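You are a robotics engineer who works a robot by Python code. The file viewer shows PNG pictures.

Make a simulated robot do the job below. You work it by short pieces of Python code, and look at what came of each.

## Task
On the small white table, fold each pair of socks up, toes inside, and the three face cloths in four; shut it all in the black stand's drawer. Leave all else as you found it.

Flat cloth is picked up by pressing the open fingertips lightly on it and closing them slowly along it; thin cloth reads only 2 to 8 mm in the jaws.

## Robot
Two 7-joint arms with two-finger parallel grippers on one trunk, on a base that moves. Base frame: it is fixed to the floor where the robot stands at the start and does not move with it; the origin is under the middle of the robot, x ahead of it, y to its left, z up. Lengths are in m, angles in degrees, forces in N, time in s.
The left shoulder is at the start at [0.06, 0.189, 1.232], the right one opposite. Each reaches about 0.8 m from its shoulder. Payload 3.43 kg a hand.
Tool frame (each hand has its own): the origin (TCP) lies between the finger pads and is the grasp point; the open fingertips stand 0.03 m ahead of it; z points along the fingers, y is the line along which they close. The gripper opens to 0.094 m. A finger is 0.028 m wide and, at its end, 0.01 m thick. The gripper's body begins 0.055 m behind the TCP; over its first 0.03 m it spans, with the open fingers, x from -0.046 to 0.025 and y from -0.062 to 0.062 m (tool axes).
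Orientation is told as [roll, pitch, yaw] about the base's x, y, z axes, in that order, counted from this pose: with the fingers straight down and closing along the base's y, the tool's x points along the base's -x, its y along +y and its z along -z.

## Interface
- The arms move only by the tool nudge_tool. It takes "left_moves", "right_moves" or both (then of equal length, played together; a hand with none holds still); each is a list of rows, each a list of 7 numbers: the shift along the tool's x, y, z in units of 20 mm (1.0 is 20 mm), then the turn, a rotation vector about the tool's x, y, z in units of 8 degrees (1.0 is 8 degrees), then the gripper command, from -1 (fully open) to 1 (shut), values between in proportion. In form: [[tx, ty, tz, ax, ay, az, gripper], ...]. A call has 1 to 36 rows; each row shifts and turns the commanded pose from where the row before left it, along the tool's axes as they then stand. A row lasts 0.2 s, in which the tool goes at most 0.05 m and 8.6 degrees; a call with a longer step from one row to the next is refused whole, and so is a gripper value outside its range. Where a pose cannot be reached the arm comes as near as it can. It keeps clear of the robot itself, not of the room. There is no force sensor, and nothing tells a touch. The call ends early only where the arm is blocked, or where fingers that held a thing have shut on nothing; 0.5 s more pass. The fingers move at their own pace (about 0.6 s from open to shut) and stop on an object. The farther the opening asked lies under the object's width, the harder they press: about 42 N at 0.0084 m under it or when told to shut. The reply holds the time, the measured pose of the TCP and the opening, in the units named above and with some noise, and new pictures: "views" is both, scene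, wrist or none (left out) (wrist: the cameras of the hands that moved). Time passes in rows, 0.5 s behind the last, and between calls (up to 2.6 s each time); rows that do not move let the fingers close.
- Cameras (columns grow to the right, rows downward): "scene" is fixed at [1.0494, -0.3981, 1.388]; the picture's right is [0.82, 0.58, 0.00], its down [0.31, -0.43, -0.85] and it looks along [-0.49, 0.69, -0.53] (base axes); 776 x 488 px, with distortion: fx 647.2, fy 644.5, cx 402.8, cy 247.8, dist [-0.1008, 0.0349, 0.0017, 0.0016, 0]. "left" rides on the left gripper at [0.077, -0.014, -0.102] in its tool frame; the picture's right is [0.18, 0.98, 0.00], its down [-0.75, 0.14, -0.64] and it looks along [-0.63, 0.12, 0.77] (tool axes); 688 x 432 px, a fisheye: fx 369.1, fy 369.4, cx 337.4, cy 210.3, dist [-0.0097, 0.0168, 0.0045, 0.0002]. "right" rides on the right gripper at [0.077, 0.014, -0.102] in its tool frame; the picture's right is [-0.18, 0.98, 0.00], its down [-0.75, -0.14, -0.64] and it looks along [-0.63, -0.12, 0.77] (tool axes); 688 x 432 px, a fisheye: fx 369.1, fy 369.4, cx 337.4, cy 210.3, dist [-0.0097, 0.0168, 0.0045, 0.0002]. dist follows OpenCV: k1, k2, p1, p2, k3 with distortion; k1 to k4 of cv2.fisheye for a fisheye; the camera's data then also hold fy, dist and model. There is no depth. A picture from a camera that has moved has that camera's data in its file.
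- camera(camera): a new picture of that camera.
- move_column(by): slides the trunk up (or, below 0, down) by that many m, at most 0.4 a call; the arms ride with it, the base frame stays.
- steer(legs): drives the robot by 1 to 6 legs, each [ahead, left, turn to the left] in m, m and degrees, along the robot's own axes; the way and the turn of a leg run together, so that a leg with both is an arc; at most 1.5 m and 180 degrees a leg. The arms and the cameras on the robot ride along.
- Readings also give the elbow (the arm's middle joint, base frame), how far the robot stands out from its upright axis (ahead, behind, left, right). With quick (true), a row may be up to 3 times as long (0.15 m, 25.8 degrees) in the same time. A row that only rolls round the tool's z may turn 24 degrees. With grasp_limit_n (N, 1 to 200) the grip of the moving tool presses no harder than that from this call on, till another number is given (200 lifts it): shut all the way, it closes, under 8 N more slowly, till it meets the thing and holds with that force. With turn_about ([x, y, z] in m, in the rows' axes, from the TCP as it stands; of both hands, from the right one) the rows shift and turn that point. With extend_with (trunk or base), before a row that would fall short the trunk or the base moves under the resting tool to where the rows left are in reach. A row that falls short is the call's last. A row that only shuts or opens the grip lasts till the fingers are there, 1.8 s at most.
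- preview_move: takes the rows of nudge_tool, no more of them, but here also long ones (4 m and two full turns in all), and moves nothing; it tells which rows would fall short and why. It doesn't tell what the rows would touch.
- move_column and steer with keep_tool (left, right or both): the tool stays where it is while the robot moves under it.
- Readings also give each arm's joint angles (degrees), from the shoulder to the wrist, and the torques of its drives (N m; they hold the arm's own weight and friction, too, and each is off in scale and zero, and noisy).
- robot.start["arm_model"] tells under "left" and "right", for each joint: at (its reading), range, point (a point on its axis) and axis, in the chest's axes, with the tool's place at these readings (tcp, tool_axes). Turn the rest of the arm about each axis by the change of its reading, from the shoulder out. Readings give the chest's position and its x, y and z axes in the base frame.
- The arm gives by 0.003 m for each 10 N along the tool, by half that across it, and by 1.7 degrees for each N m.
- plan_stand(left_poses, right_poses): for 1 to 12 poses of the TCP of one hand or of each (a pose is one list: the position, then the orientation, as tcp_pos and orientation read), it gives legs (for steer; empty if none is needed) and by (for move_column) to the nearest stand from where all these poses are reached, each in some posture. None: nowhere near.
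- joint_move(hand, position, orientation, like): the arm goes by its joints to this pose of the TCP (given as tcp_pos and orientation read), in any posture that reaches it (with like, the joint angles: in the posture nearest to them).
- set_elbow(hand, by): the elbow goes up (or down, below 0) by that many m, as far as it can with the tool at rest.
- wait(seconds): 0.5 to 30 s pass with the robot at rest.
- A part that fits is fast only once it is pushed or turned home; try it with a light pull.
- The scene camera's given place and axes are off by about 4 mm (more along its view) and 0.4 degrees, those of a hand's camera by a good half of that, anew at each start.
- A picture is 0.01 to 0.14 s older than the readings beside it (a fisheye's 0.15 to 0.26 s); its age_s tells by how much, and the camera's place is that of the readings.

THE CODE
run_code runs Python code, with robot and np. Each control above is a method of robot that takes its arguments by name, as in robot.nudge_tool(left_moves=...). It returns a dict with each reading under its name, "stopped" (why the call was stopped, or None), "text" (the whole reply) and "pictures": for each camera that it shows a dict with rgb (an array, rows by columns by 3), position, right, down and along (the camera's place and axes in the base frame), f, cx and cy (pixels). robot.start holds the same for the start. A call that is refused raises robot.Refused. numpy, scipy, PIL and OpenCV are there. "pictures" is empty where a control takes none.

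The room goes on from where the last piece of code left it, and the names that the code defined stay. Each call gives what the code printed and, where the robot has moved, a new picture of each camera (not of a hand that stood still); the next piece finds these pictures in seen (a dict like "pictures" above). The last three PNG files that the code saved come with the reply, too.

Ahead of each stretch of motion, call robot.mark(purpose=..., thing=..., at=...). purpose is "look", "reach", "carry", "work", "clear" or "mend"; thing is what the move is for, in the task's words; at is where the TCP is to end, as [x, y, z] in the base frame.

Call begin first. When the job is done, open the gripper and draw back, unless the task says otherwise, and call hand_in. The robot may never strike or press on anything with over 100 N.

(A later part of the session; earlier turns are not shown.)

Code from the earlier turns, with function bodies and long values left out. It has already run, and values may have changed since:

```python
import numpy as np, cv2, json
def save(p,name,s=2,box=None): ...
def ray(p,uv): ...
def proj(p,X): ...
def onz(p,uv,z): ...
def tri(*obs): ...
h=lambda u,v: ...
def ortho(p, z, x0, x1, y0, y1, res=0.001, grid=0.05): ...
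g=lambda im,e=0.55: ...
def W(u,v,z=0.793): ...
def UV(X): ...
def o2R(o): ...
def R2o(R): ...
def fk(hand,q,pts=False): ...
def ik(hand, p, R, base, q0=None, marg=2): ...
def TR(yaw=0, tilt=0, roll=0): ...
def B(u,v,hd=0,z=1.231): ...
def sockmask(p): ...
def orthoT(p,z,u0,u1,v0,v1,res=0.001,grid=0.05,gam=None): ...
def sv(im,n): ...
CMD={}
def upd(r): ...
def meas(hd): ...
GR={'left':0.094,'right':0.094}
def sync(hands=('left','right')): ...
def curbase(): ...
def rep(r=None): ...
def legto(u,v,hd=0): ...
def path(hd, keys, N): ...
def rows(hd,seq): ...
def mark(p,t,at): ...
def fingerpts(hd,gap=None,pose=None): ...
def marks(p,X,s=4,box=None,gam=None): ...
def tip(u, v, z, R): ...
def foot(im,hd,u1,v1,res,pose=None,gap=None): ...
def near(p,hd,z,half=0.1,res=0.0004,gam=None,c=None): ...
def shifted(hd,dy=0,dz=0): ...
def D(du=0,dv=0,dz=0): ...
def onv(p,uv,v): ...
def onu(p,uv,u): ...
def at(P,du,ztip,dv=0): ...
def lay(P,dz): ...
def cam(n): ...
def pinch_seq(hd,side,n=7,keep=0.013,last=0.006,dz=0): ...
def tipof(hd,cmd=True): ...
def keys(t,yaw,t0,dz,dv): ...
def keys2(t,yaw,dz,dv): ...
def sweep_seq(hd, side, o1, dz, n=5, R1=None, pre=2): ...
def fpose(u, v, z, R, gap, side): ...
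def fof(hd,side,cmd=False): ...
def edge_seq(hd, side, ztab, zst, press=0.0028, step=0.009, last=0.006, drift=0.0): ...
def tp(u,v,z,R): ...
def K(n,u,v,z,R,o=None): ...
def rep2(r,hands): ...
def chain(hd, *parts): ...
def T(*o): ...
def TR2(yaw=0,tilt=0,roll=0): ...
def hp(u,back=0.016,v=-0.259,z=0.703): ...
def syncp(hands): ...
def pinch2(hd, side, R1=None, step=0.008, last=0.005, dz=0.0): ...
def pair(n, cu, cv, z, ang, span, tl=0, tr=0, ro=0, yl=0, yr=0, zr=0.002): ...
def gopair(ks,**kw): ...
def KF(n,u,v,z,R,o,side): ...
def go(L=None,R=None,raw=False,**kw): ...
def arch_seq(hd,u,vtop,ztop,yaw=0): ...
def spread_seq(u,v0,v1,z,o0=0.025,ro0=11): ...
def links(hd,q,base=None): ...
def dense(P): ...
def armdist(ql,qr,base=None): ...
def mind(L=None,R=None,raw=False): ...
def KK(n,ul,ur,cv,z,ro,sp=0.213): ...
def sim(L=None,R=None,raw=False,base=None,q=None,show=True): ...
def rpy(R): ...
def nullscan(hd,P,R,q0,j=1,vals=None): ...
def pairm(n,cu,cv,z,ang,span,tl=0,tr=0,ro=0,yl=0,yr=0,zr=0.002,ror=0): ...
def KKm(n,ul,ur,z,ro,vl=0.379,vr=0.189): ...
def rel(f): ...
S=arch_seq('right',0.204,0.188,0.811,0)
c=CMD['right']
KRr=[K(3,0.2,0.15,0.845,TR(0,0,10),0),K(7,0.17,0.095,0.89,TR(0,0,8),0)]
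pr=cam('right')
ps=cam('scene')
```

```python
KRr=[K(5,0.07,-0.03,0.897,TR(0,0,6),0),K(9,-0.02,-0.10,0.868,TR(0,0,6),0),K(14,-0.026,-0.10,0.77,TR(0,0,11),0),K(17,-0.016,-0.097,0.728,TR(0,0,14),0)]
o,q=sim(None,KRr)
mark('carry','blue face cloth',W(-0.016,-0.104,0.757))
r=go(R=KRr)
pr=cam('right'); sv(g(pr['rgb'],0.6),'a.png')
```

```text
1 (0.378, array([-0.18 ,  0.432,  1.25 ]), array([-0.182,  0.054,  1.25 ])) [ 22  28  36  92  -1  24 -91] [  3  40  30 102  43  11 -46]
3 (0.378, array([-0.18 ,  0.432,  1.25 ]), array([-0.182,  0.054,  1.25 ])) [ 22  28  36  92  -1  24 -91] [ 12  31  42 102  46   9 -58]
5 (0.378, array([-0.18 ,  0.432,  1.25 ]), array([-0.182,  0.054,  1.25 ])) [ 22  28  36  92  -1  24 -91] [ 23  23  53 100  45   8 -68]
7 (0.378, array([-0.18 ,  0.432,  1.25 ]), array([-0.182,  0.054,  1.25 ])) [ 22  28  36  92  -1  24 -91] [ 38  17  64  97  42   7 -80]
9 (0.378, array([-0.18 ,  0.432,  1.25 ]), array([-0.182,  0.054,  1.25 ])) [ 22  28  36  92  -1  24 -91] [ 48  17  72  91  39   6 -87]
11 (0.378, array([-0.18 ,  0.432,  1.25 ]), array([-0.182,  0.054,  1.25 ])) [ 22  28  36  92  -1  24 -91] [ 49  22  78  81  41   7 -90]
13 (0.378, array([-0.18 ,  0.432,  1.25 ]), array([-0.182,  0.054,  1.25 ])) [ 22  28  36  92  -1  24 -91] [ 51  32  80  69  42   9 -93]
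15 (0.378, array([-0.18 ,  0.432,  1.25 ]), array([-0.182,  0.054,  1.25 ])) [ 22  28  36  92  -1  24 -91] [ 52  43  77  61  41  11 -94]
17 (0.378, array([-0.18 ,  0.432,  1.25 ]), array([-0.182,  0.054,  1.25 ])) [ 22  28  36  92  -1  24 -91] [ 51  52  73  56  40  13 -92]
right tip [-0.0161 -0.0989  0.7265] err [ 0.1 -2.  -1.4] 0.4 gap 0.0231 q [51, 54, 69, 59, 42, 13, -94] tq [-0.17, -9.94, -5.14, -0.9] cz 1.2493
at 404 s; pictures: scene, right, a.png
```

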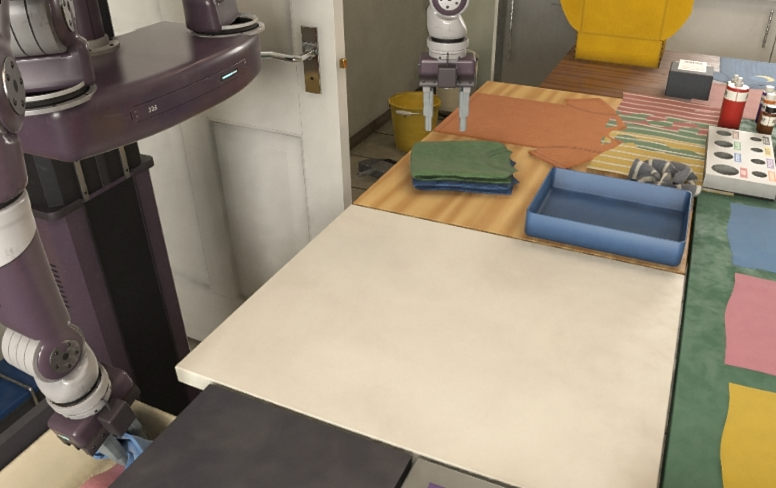

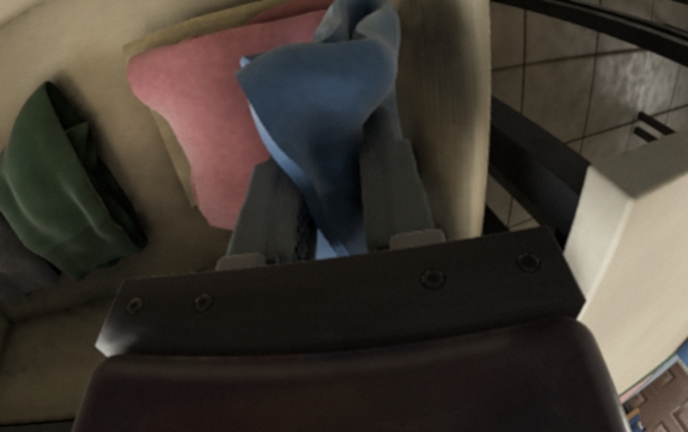

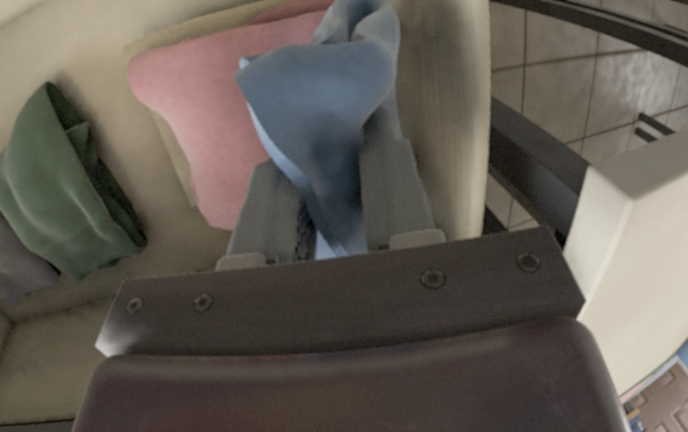

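```python
KRr=[K(2,-0.012,-0.096,0.712,TR(0,0,15),0),K(4,-0.009,-0.106,0.696,TR(0,0,15),0),K(6,-0.008,-0.121,0.682,TR(0,0,14),0),K(8,-0.008,-0.133,0.672,TR(0,0,13),0)]
mark('carry','blue face cloth',W(-0.008,-0.14,0.701))
r=go(R=KRr)
pr=cam('right'); sv(g(pr['rgb'],0.6),'a.png'); sv(near(pr,'right',0.67,0.1,0.0003,0.6,c=(0,-0.13)),'b.png')
```

```text
right tip [-0.0091 -0.1338  0.6709] err [-1.  -1.1 -1.1] 0.6 gap 0.0227 q [54, 74, 54, 51, 32, 15, -87] tq [-0.39, -11.16, -5.64, -1.84] cz 1.2493
at 406 s; pictures: scene, right, a.png, b.png
```

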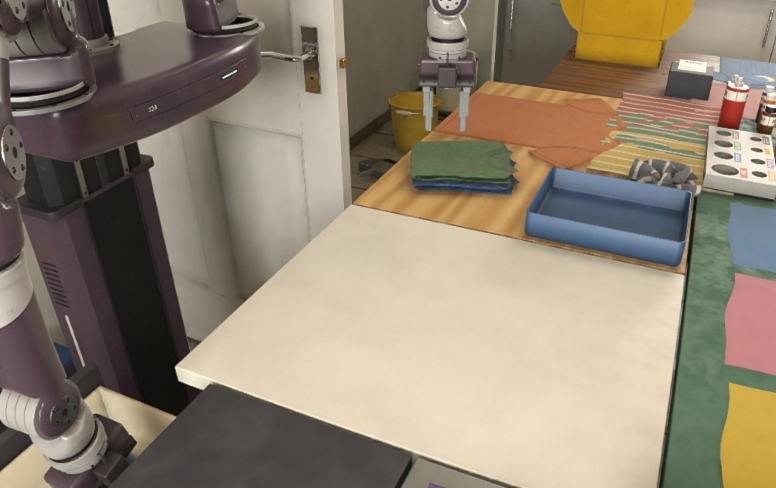

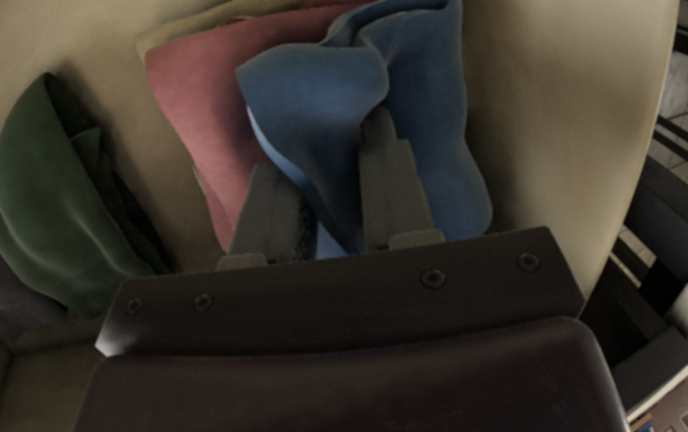

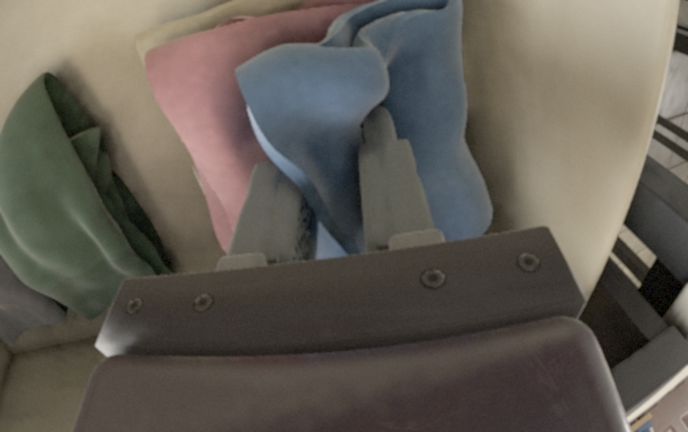

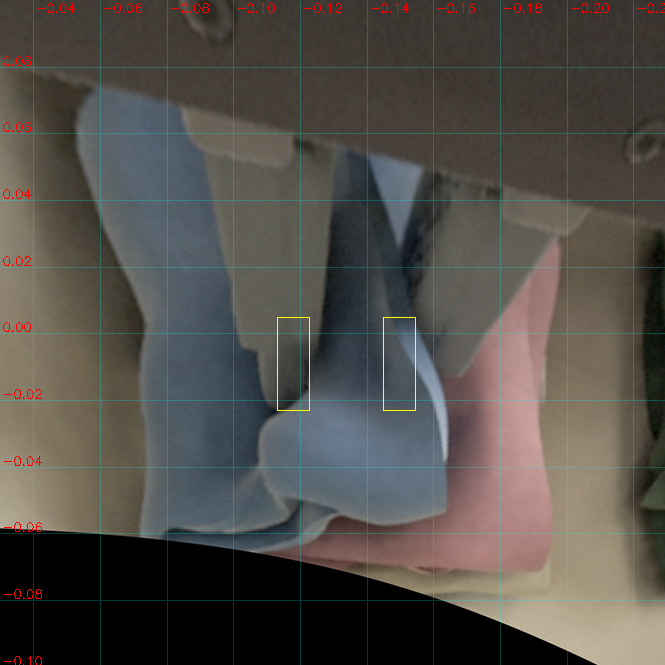

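```python
mark('carry','blue face cloth',W(-0.008,-0.16,0.703))
r=go(R=spread_seq(-0.008,-0.1215,-0.114,0.675,o0=0.023,ro0=13),raw=True,grasp_limit_n=200)
pa=cam('right'); sv(g(pa['rgb'],0.6),'a.png')
```

```text
right tip [-0.0085 -0.1623  0.67  ] err [-0.5 -1.6 -1.3] 0.3 gap 0.0937 q [54, 72, 57, 51, 33, 6, -86] tq [-0.14, -10.91, -4.98, -1.81] cz 1.2492
at 408 s; pictures: scene, right, a.png
```

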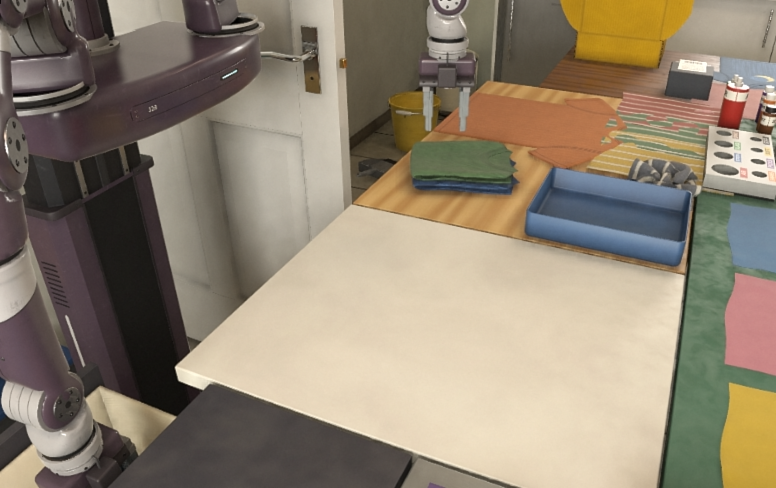

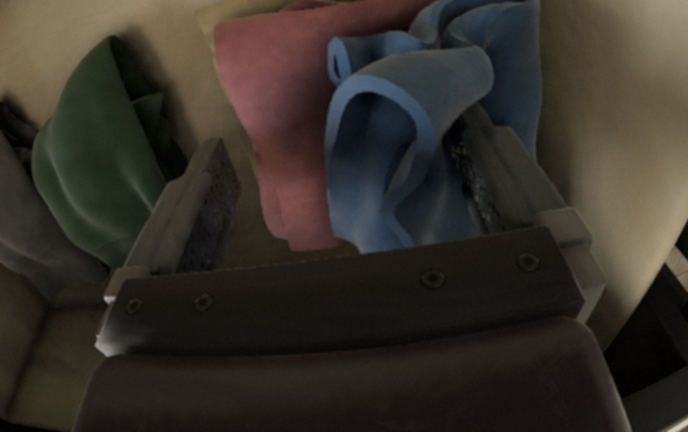

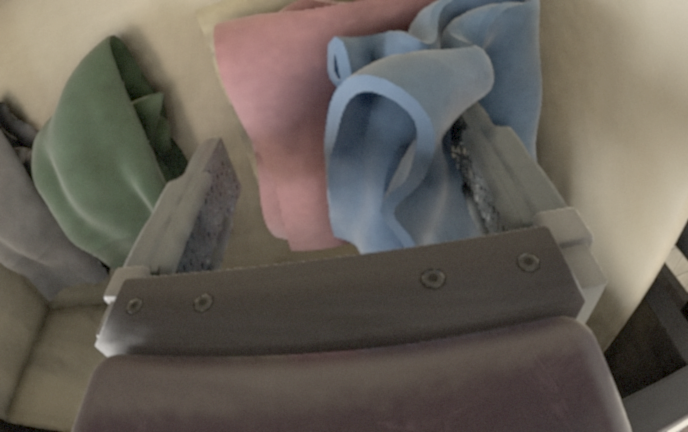

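```python
pa=cam('right'); sv(marks(pa,None,3.8,(290,0,570,260),0.55),'a.png'); sv(near(pa,'right',0.675,0.1,0.0003,0.6,c=(0,-0.13)),'b.png')
```

```text
at 408 s; pictures: a.png, b.png
```

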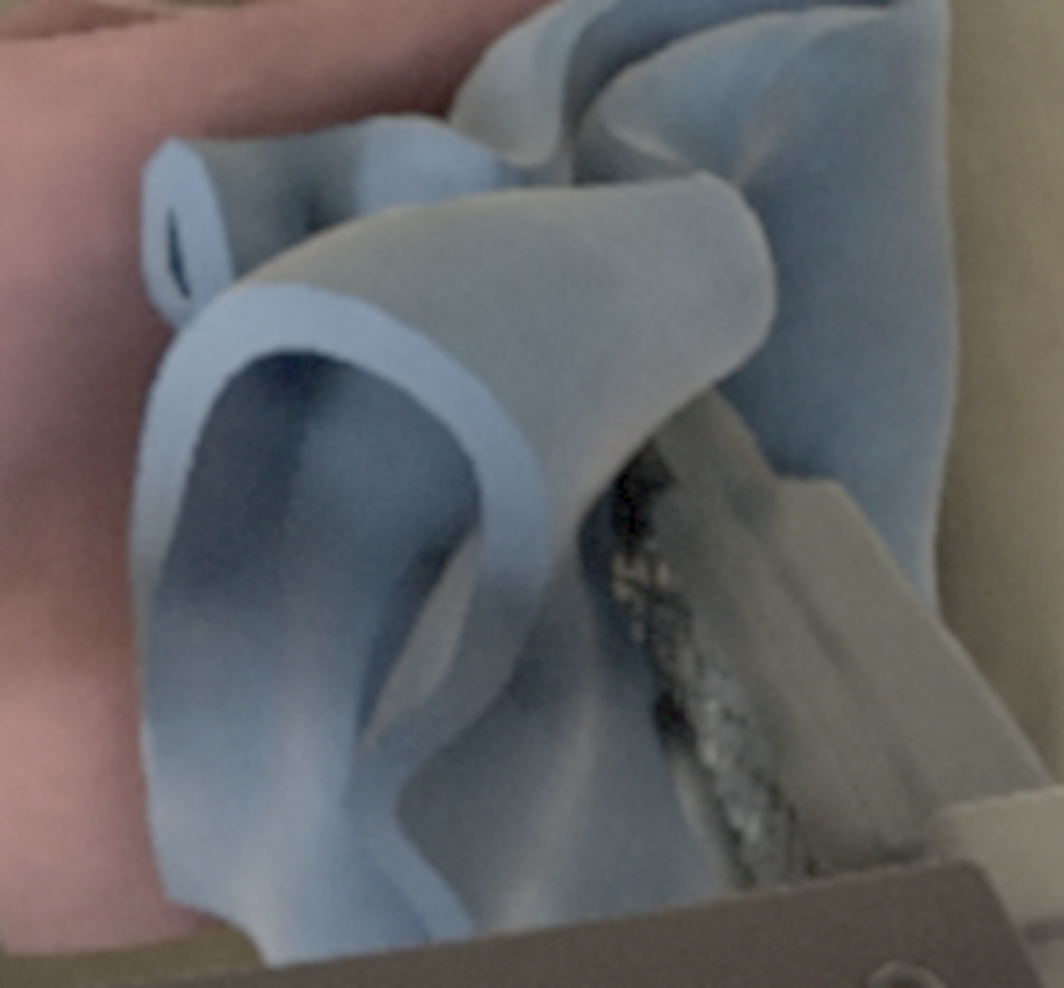

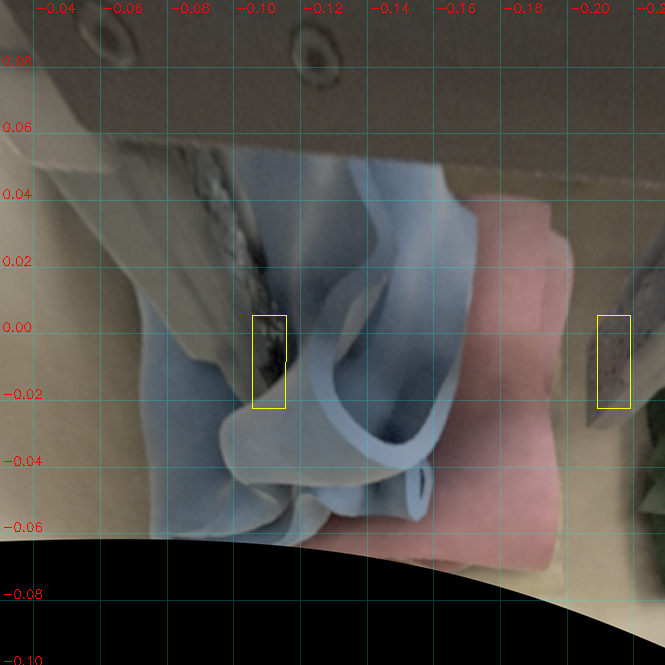

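```python
mark('clear','blue face cloth',W(-0.02,-0.155,0.77))
r=go(R=[K(3,-0.008,-0.153,0.70,TR(0,0,4),0.094),K(6,-0.022,-0.155,0.742,TR(0,0,2),0.094)])
pb3=cam('right'); sv(marks(pb3,None,3.8,(270,0,550,260),0.55),'a.png'); sv(near(pb3,'right',0.675,0.1,0.0003,0.6,c=(0,-0.13)),'b.png')
```

```text
right tip [-0.0216 -0.1564  0.7402] err [ 0.5 -1.6 -1.8] 0.4 gap 0.0935 q [54, 48, 72, 60, 34, 2, -88] tq [-0.78, -9.88, -5.99, -0.72] cz 1.2492
at 411 s; pictures: scene, right, a.png, b.png
```

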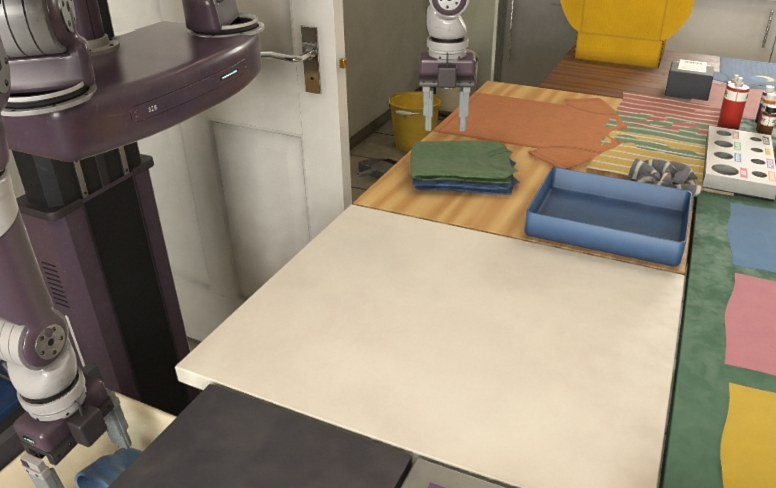

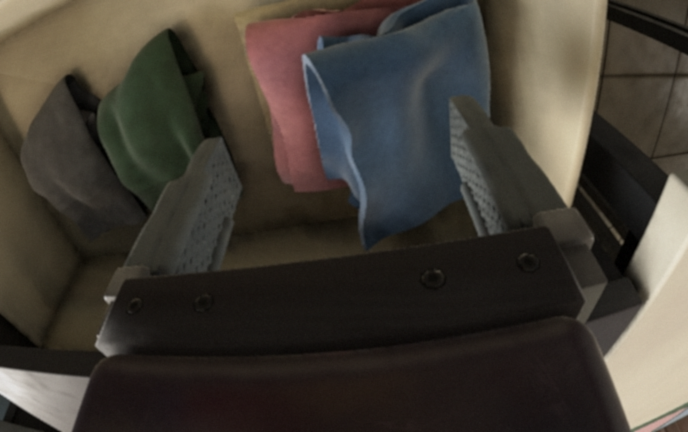

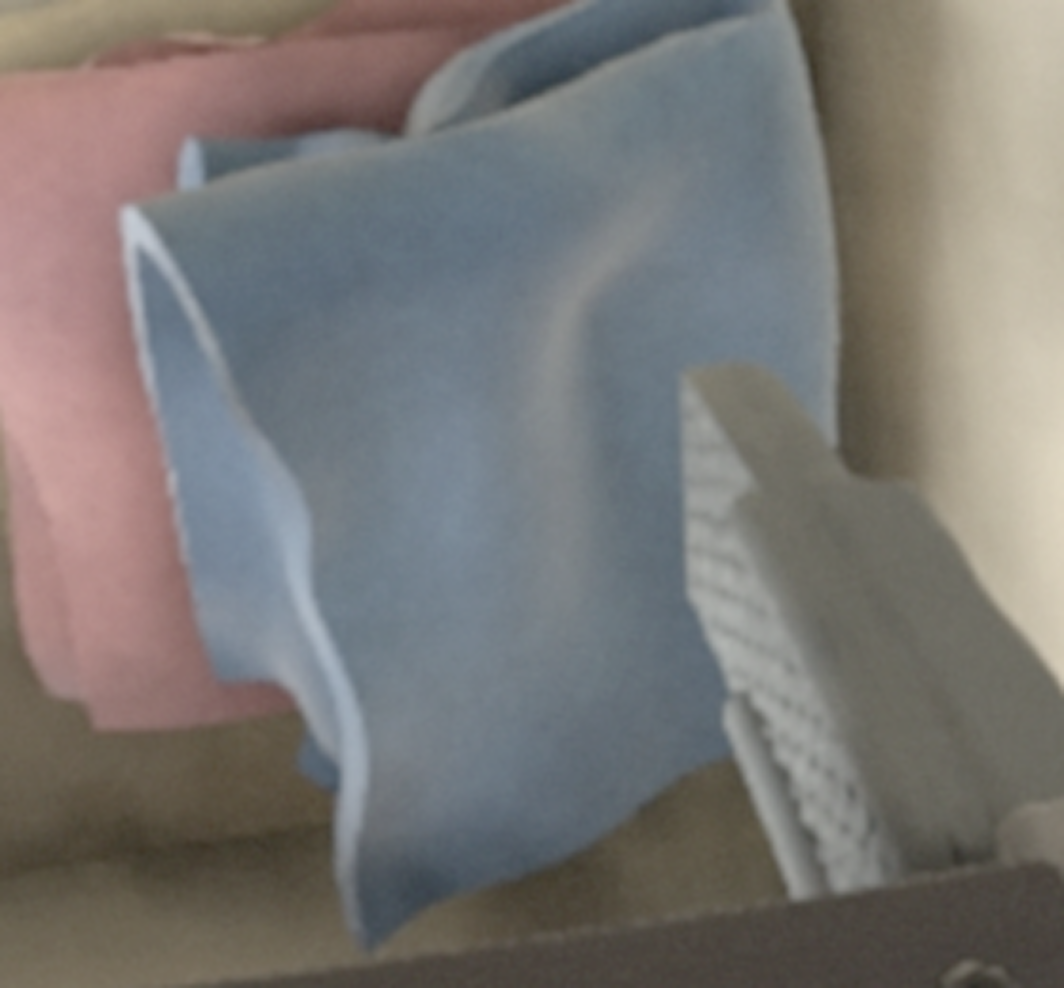

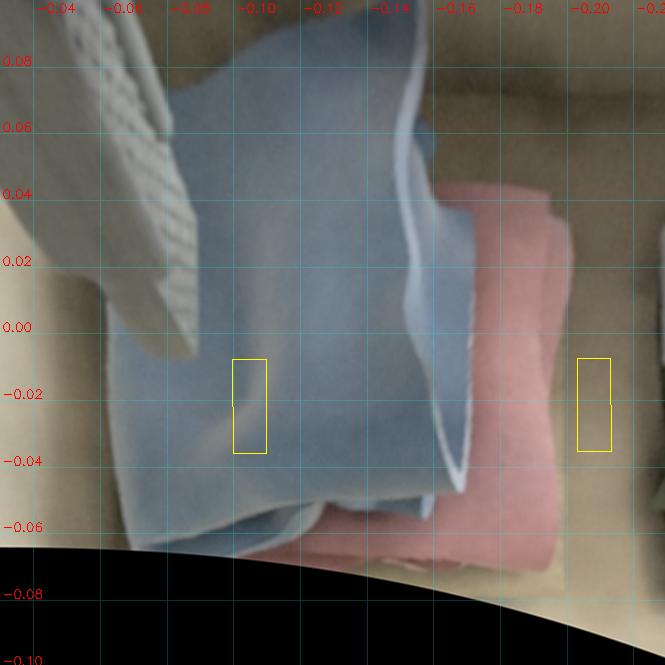

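```python
ps=cam('scene'); sv(marks(ps,None,9,(50,420,170,488),0.8),'a.png')
sv(np.hstack([marks(pa,None,3,(190,0,360,260),0.55),marks(pb3,None,3,(220,0,390,260),0.55)]),'b.png')
print('pink near corner',T((pa,(215,25)),(pb3,(246,23))))
print('pink far corner',T((pa,(290,249)),(pb3,(295,191))))
print('lower tube end',T((pa,(333,39)),(pb3,(320,37))))
print('top tube end',T((ps,(76,479)),(pb3,(304,55))))
```

```text
pink near corner (array([-0.0695, -0.1976,  0.6597]), [0.0005, 0.0005])
pink far corner (array([ 0.0512, -0.1983,  0.6613]), [0.0009, 0.0009])
lower tube end (array([-0.0598, -0.1562,  0.6957]), [0.0003, 0.0003])
top tube end (array([-0.0551, -0.1618,  0.7115]), [0.0026, 0.0026])
at 411 s; pictures: a.png, b.png
```

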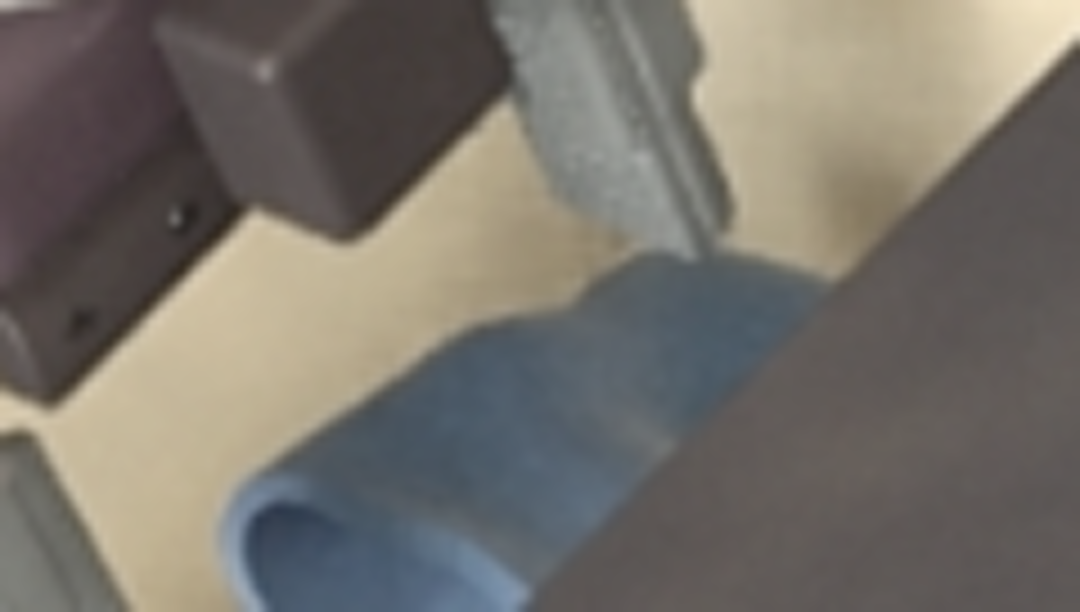

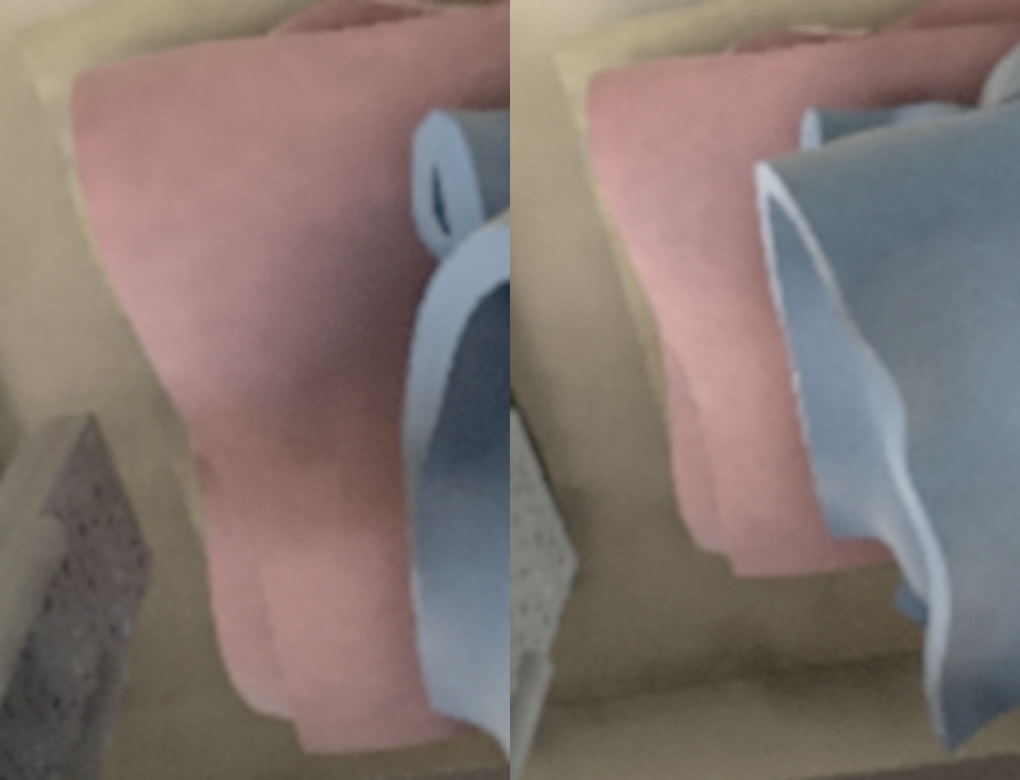

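```python
uu=-0.006
S=chain('right',[KF(3,-0.012,-0.102,0.712,TR(0,0,4),0.088,1),KF(6,uu,-0.099,0.682,TR(0,0,4),0.086,1),KF(7,uu,-0.099,0.676,TR(0,0,4),0.086,1)])
mark('mend','blue face cloth',W(uu,-0.144,0.703))
r=go(R=S,raw=True)
pc1=cam('right'); sv(marks(pc1,None,2.6,(170,0,570,280),0.55),'a.png'); sv(near(pc1,'right',0.675,0.1,0.0003,0.6,c=(0,-0.13)),'b.png')
```

```text
right tip [-0.0059 -0.142   0.6712] err [ 0.3 -0.2 -1.8] 0.3 gap 0.0865 q [50, 68, 65, 47, 34, 4, -85] tq [-0.52, -10.36, -4.47, -1.56] cz 1.2493
at 412 s; pictures: scene, right, a.png, b.png
```

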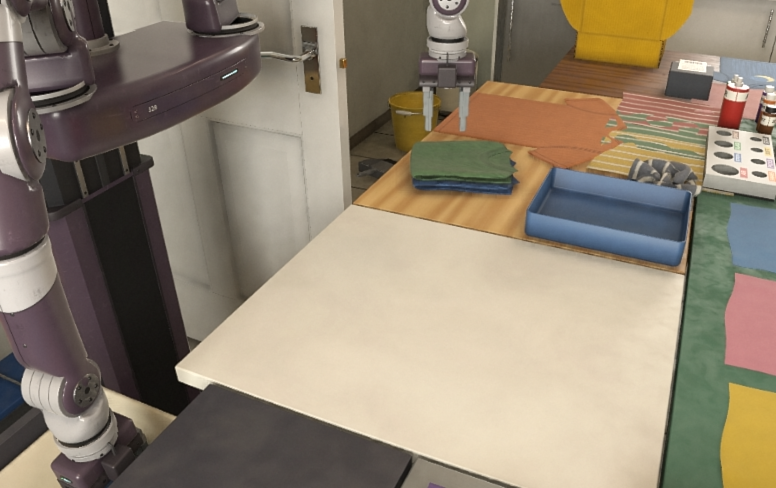

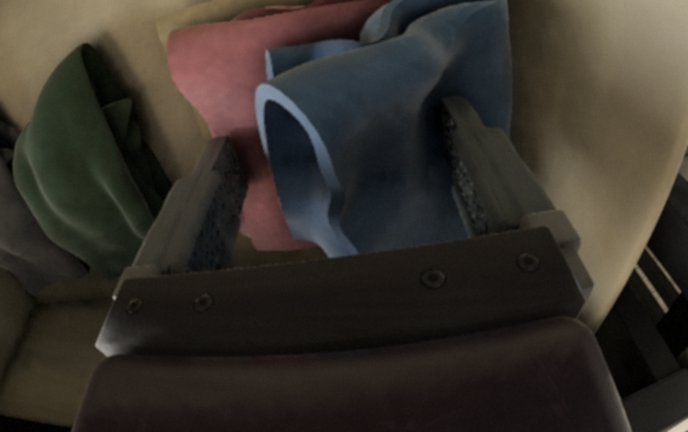

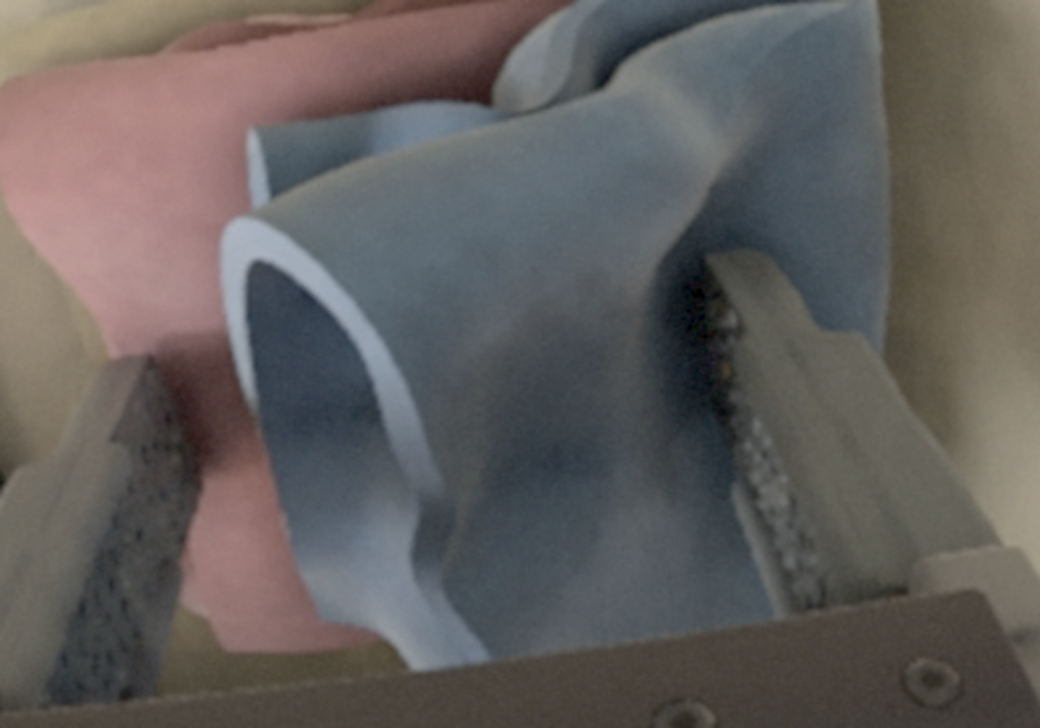

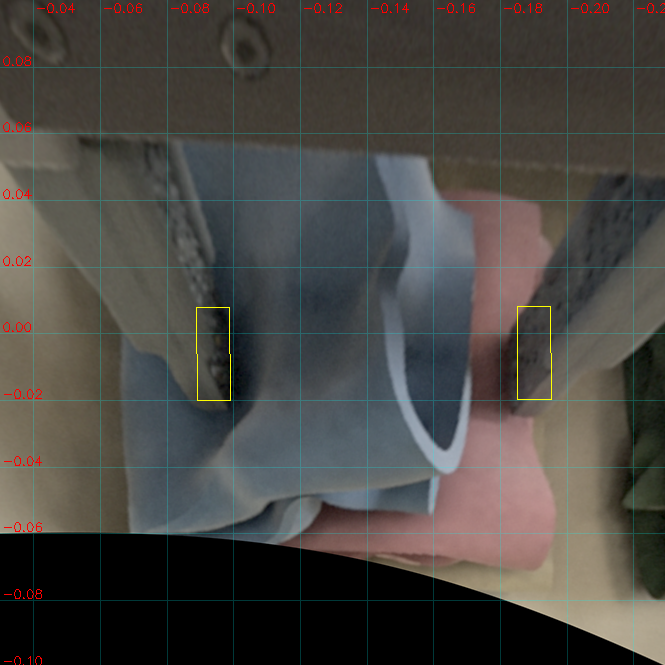

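```python
S=[]
for o,og,ro,v in((0.086,0.086,4,-0.099),(0.074,0.084,4.5,-0.100),(0.062,0.072,5.5,-0.101),(0.05,0.06,6.5,-0.102),(0.04,0,7.5,-0.103),(0.03,0,8,-0.104),(0.025,0,8,-0.105),(0.025,0,8,-0.105)):
    R=TR(0,0,ro); S.append((fpose(uu,v,0.68,R,o,1),R,og))
mark('mend','blue face cloth',W(uu,-0.122,0.708))
r=go(R=S,raw=True,grasp_limit_n=12)
pc2=cam('right'); sv(marks(pc2,None,2.6,(170,0,570,280),0.55),'a.png')
```

```text
right tip [-0.0056 -0.1182  0.677 ] err [ 0.4 -0.8 -1.3] 0.3 gap 0.0573 q [49, 65, 70, 45, 37, 9, -86] tq [-0.69, -9.45, -4.12, -1.04] cz 1.2493
at 415 s; pictures: scene, right, a.png
```

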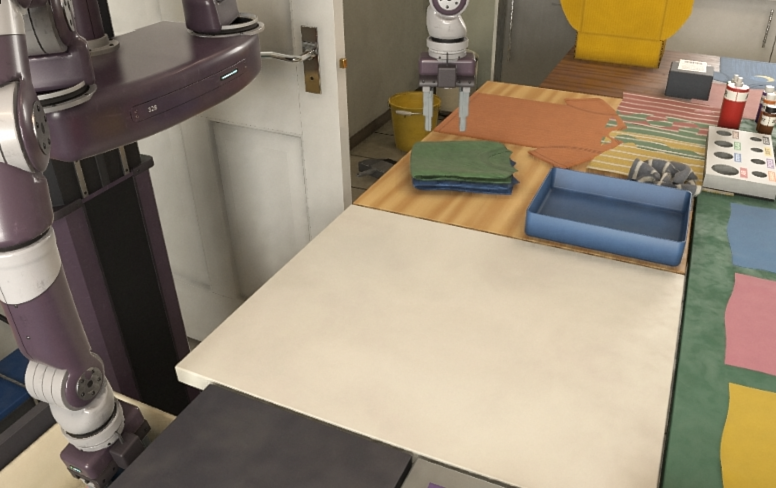

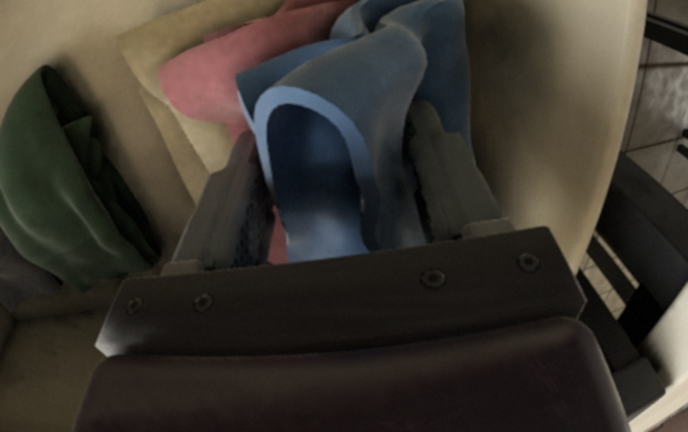

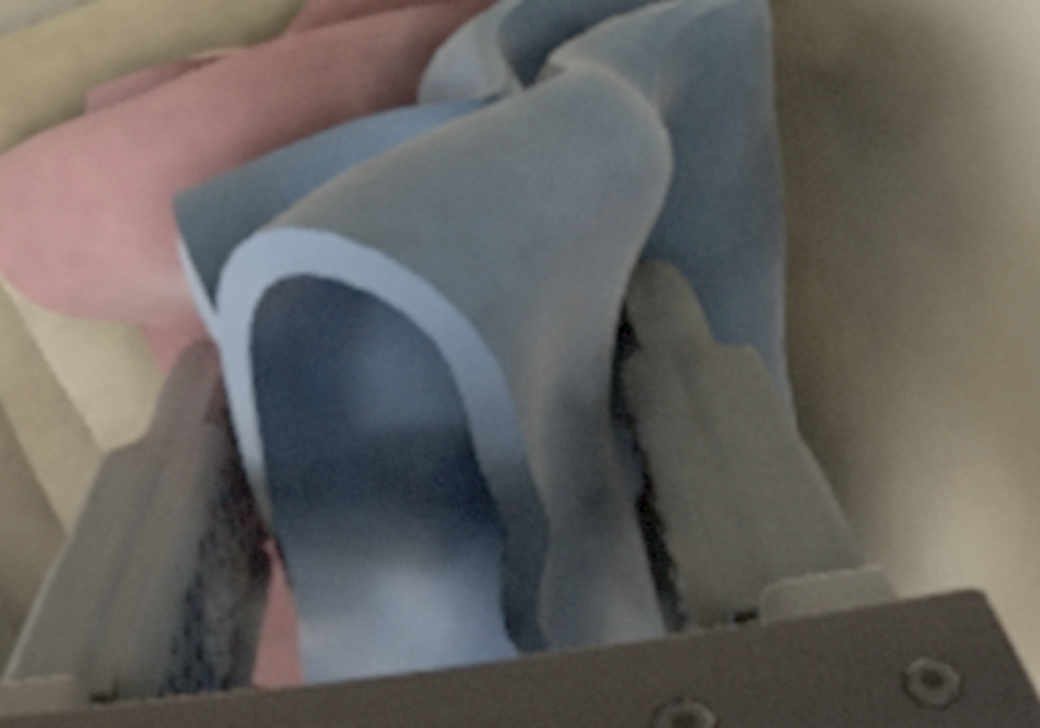

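```python
r=robot.camera(camera='right'); print(r['text'][:600])
pc3=cam('right'); sv(marks(pc3,None,2.6,(100,0,500,280),0.55),'a.png')
```

```text
taken
at 415 s; pictures: a.png
```

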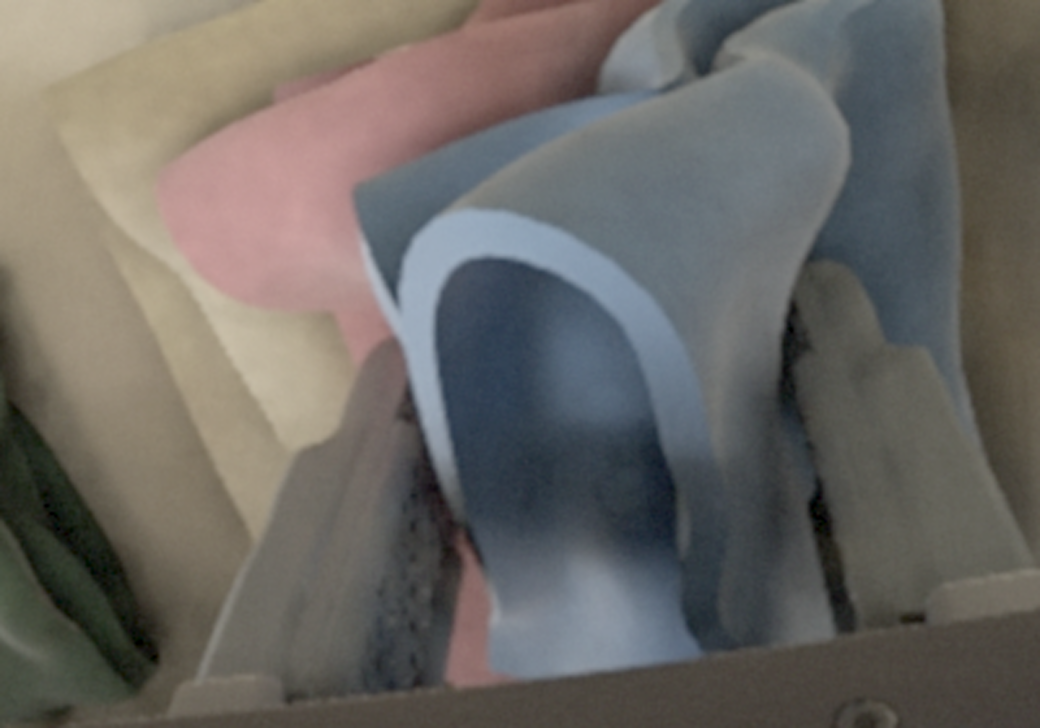

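```python
GR['right']=0.056; S=[]
for o,og,ro,v in((0.062,0.058,7,-0.091),(0.07,0.064,6,-0.094),(0.08,0.072,5.3,-0.097),(0.088,0.081,4.8,-0.099),(0.094,0.089,4.5,-0.101),(0.094,0.094,4.5,-0.101)):
    R=TR(0,0,ro); S.append((fpose(uu,v,0.68,R,o,1),R,og))
mark('mend','pink face cloth',W(uu,-0.15,0.706))
r=go(R=S,raw=True,grasp_limit_n=200)
pc4=cam('right'); sv(marks(pc4,None,2.4,(110,0,570,290),0.55),'a.png'); sv(near(pc4,'right',0.67,0.1,0.0003,0.6,c=(0,-0.13)),'b.png')
```

```text
right tip [-0.0062 -0.1485  0.6752] err [-0.2 -0.8 -1.1] 0.4 gap 0.0941 q [52, 67, 64, 47, 33, 6, -85] tq [-0.3, -10.59, -5.08, -1.06] cz 1.2492
at 417 s; pictures: scene, right, a.png, b.png
```

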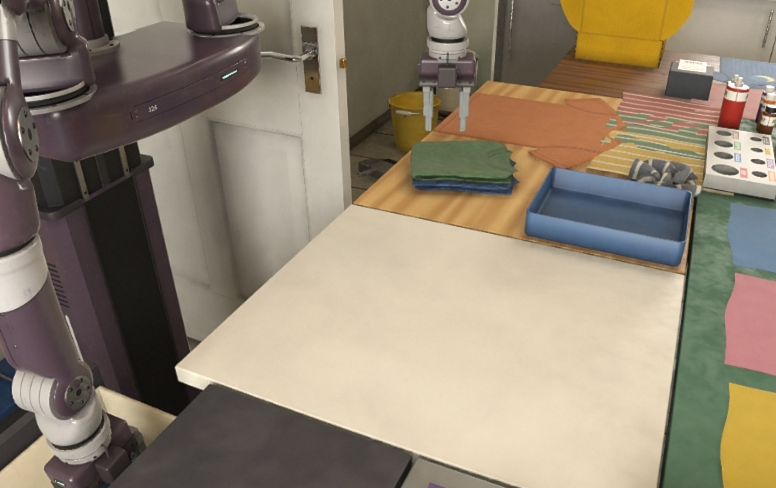

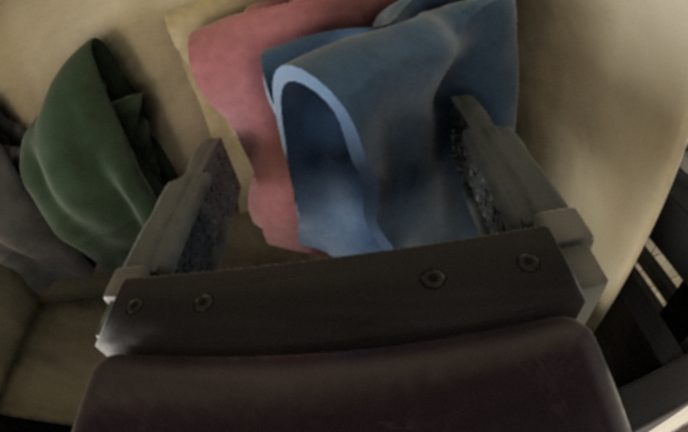

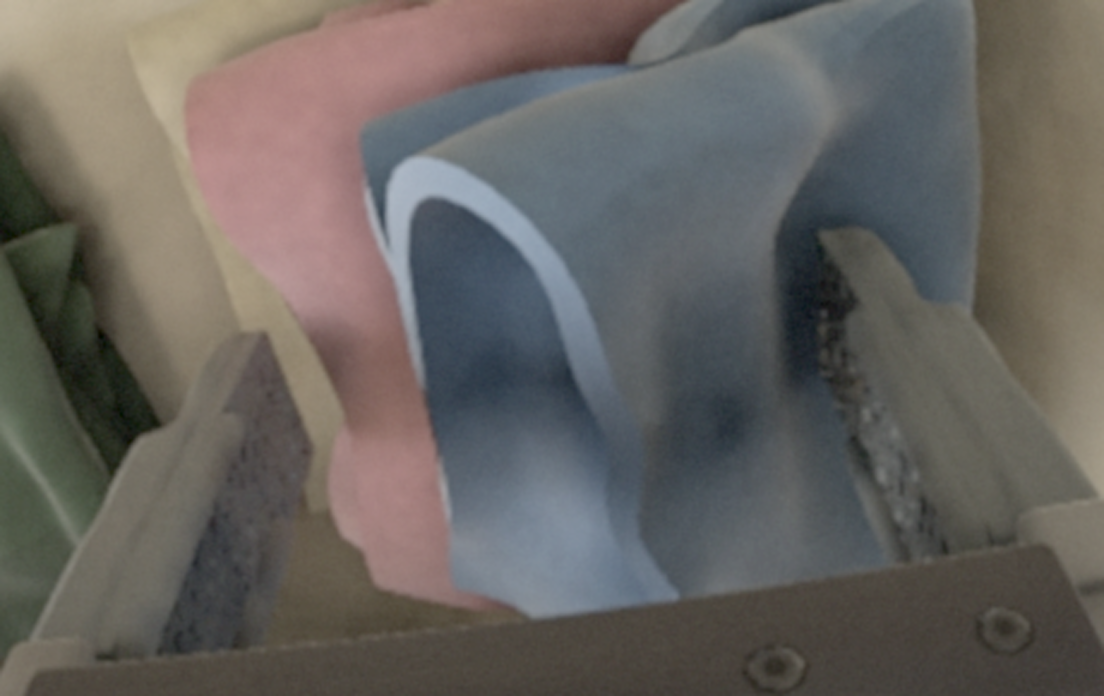

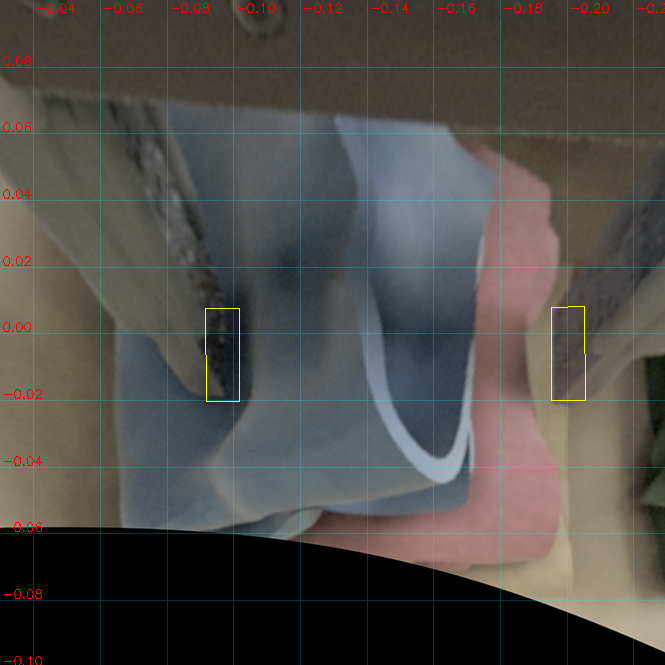

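```python
def ray(p,px):
    K_=np.array([[p['f'],0,p['cx']],[0,p.get('fy',p['f']),p['cy']],[0,0,1]]); 
    x=cv2.fisheye.undistortPoints(np.array([[px]],float),K_,np.array(p['dist'],float)).ravel()
    d=np.array(p['right'])*x[0]+np.array(p['down'])*x[1]+np.array(p['along']); return d/np.linalg.norm(d)
P,Rm=meas('right'); o=Rm.T@(np.array(pc4['position'])-P)
for px in [(548,227),(585,301),(125,280),(98,345),(541,216),(592,238)]:
    d=Rm.T@ray(pc4,px); print(px,(o+d*(-0.055-o[2])/d[2]).round(4))
# wall top: inner edge seen from several poses
def wallray(p,px):
    d=ray(p,px); o=UV(np.array(p['position'])); e=UV(np.array(p['position'])+d)-o; return o,e
sv(np.vstack([marks(pb3,None,2,(460,0,688,260),0.6),marks(pc3,None,2,(460,0,688,260),0.6)]),'a.png')
ps=cam('scene'); sv(marks(ps,None,5,(0,350,220,488),0.8),'b.png')
```

```text
(548, 227) [ 0.025   0.0474 -0.055 ]
(585, 301) [-0.0073  0.0676 -0.055 ]
(125, 280) [ 0.0251 -0.0463 -0.055 ]
(98, 345) [-0.0061 -0.0828 -0.055 ]
(541, 216) [ 0.0284  0.0451 -0.055 ]
(592, 238) [ 0.0189  0.0605 -0.055 ]
at 417 s; pictures: a.png, b.png
```

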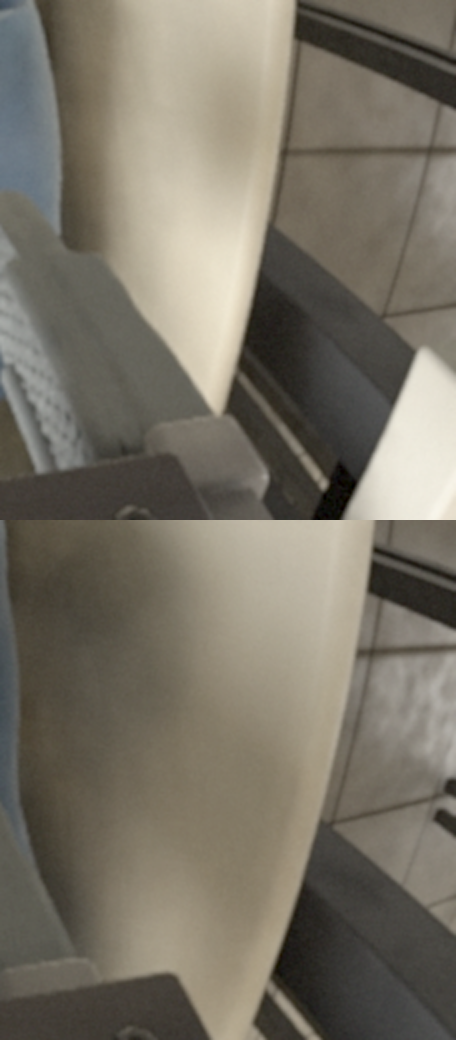

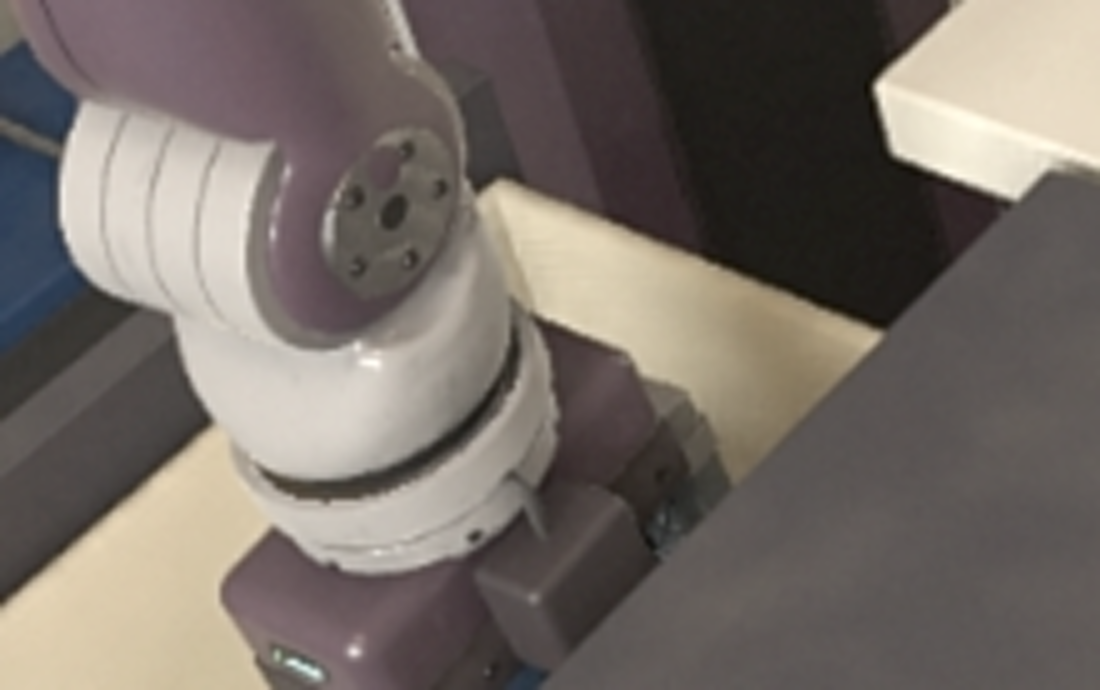

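```python
A=[];b=[]
for p in (pb3,pc1,pc3,pc4,pa):
    im=p['rgb'].astype(float).mean(2)
    for row in (70,100):
        s=cv2.GaussianBlur(im[row-2:row+3].mean(0).reshape(1,-1),(0,0),1).ravel(); d=np.gradient(s); c=560+d[560:686].argmin()
        o,e=wallray(p,(c,row)); n=np.array([e[2],-e[1]]); n/=np.linalg.norm(n); A.append(n); b.append(n@o[1:]); print(c,row,o.round(3),(o+e*(0.75-o[2])/e[2]).round(4))
x,res,_,_=np.linalg.lstsq(np.array(A),np.array(b),rcond=None); print(x,np.array(A)@x-b)
```

```text
600 70 [-0.098 -0.148  0.874] [-0.0478 -0.0418  0.75  ]
595 100 [-0.098 -0.148  0.874] [-0.0339 -0.0421  0.75  ]
627 70 [-0.082 -0.138  0.805] [-0.0588 -0.0797  0.75  ]
609 100 [-0.082 -0.138  0.805] [-0.0524 -0.0835  0.75  ]
636 70 [-0.082 -0.123  0.811] [-0.0544 -0.0456  0.75  ]
631 100 [-0.082 -0.123  0.811] [-0.0462 -0.0453  0.75  ]
659 70 [-0.083 -0.146  0.809] [-0.0572 -0.0709  0.75  ]
630 100 [-0.083 -0.146  0.809] [-0.0502 -0.0793  0.75  ]
598 70 [-0.085 -0.159  0.803] [-0.0622 -0.1099  0.75  ]
604 100 [-0.085 -0.159  0.803] [-0.0557 -0.107   0.75  ]
[-0.08953301  0.76777429] [ 0.02460666  0.0244445  -0.00611501 -0.0081735   0.0131516   0.01325235 -0.00247689 -0.00653478 -0.02698474 -0.02488878]
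at 417 s; pictures: none, as the robot has not moved
```

```python
vp=-0.0865
K1=[KF(3,uu,-0.098,0.715,TR(0,0,3),0.094,1),KF(5,uu,-0.09,0.731,TR(0,0,2),0.07,1),KF(8,uu,vp,0.725,TR(0,0,2),0.02,1),KF(10,uu,vp,0.70,TR(0,0,2),0.004,1),KF(13,uu,vp,0.669,TR(0,0,2),0.004,1)]
S=chain('right',K1)
o,q=sim(None,S,raw=True)
mark('mend','blue face cloth',W(uu,-0.09,0.699))
r=go(R=S,raw=True)
pc5=cam('right'); sv(marks(pc5,None,2.4,(60,0,520,290),0.55),'a.png'); sv(near(pc5,'right',0.675,0.1,0.0003,0.6,c=(0,-0.13)),'b.png')
```

```text
1 (0.378, array([-0.181,  0.431,  1.25 ]), array([-0.183,  0.053,  1.25 ])) [ 22  29  34  93  -1  24 -91] [ 51  63  66  50  33   4 -84]
3 (0.378, array([-0.181,  0.431,  1.25 ]), array([-0.183,  0.053,  1.25 ])) [ 22  29  34  93  -1  24 -91] [ 50  56  71  53  34   3 -84]
5 (0.378, array([-0.181,  0.431,  1.25 ]), array([-0.183,  0.053,  1.25 ])) [ 22  29  34  93  -1  24 -91] [ 46  47  80  53  37   2 -84]
7 (0.378, array([-0.181,  0.431,  1.25 ]), array([-0.183,  0.053,  1.25 ])) [ 22  29  34  93  -1  24 -91] [ 43  44  88  48  40   2 -83]
9 (0.378, array([-0.181,  0.431,  1.25 ]), array([-0.183,  0.053,  1.25 ])) [ 22  29  34  93  -1  24 -91] [ 41  46  91  43  41   2 -82]
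11 (0.378, array([-0.181,  0.431,  1.25 ]), array([-0.183,  0.053,  1.25 ])) [ 22  29  34  93  -1  24 -91] [ 40  54  89  36  42   2 -82]
13 (0.378, array([-0.181,  0.431,  1.25 ]), array([-0.183,  0.053,  1.25 ])) [ 22  29  34  93  -1  24 -91] [ 40  61  86  33  42   2 -82]
right tip [-0.0063 -0.0901  0.6689] err [-0.2 -1.   0. ] 0.3 gap 0.0036 q [41, 61, 86, 33, 40, 2, -81] tq [-0.99, -7.51, -2.02, -0.51] cz 1.2494
at 420 s; pictures: scene, right, a.png, b.png
```

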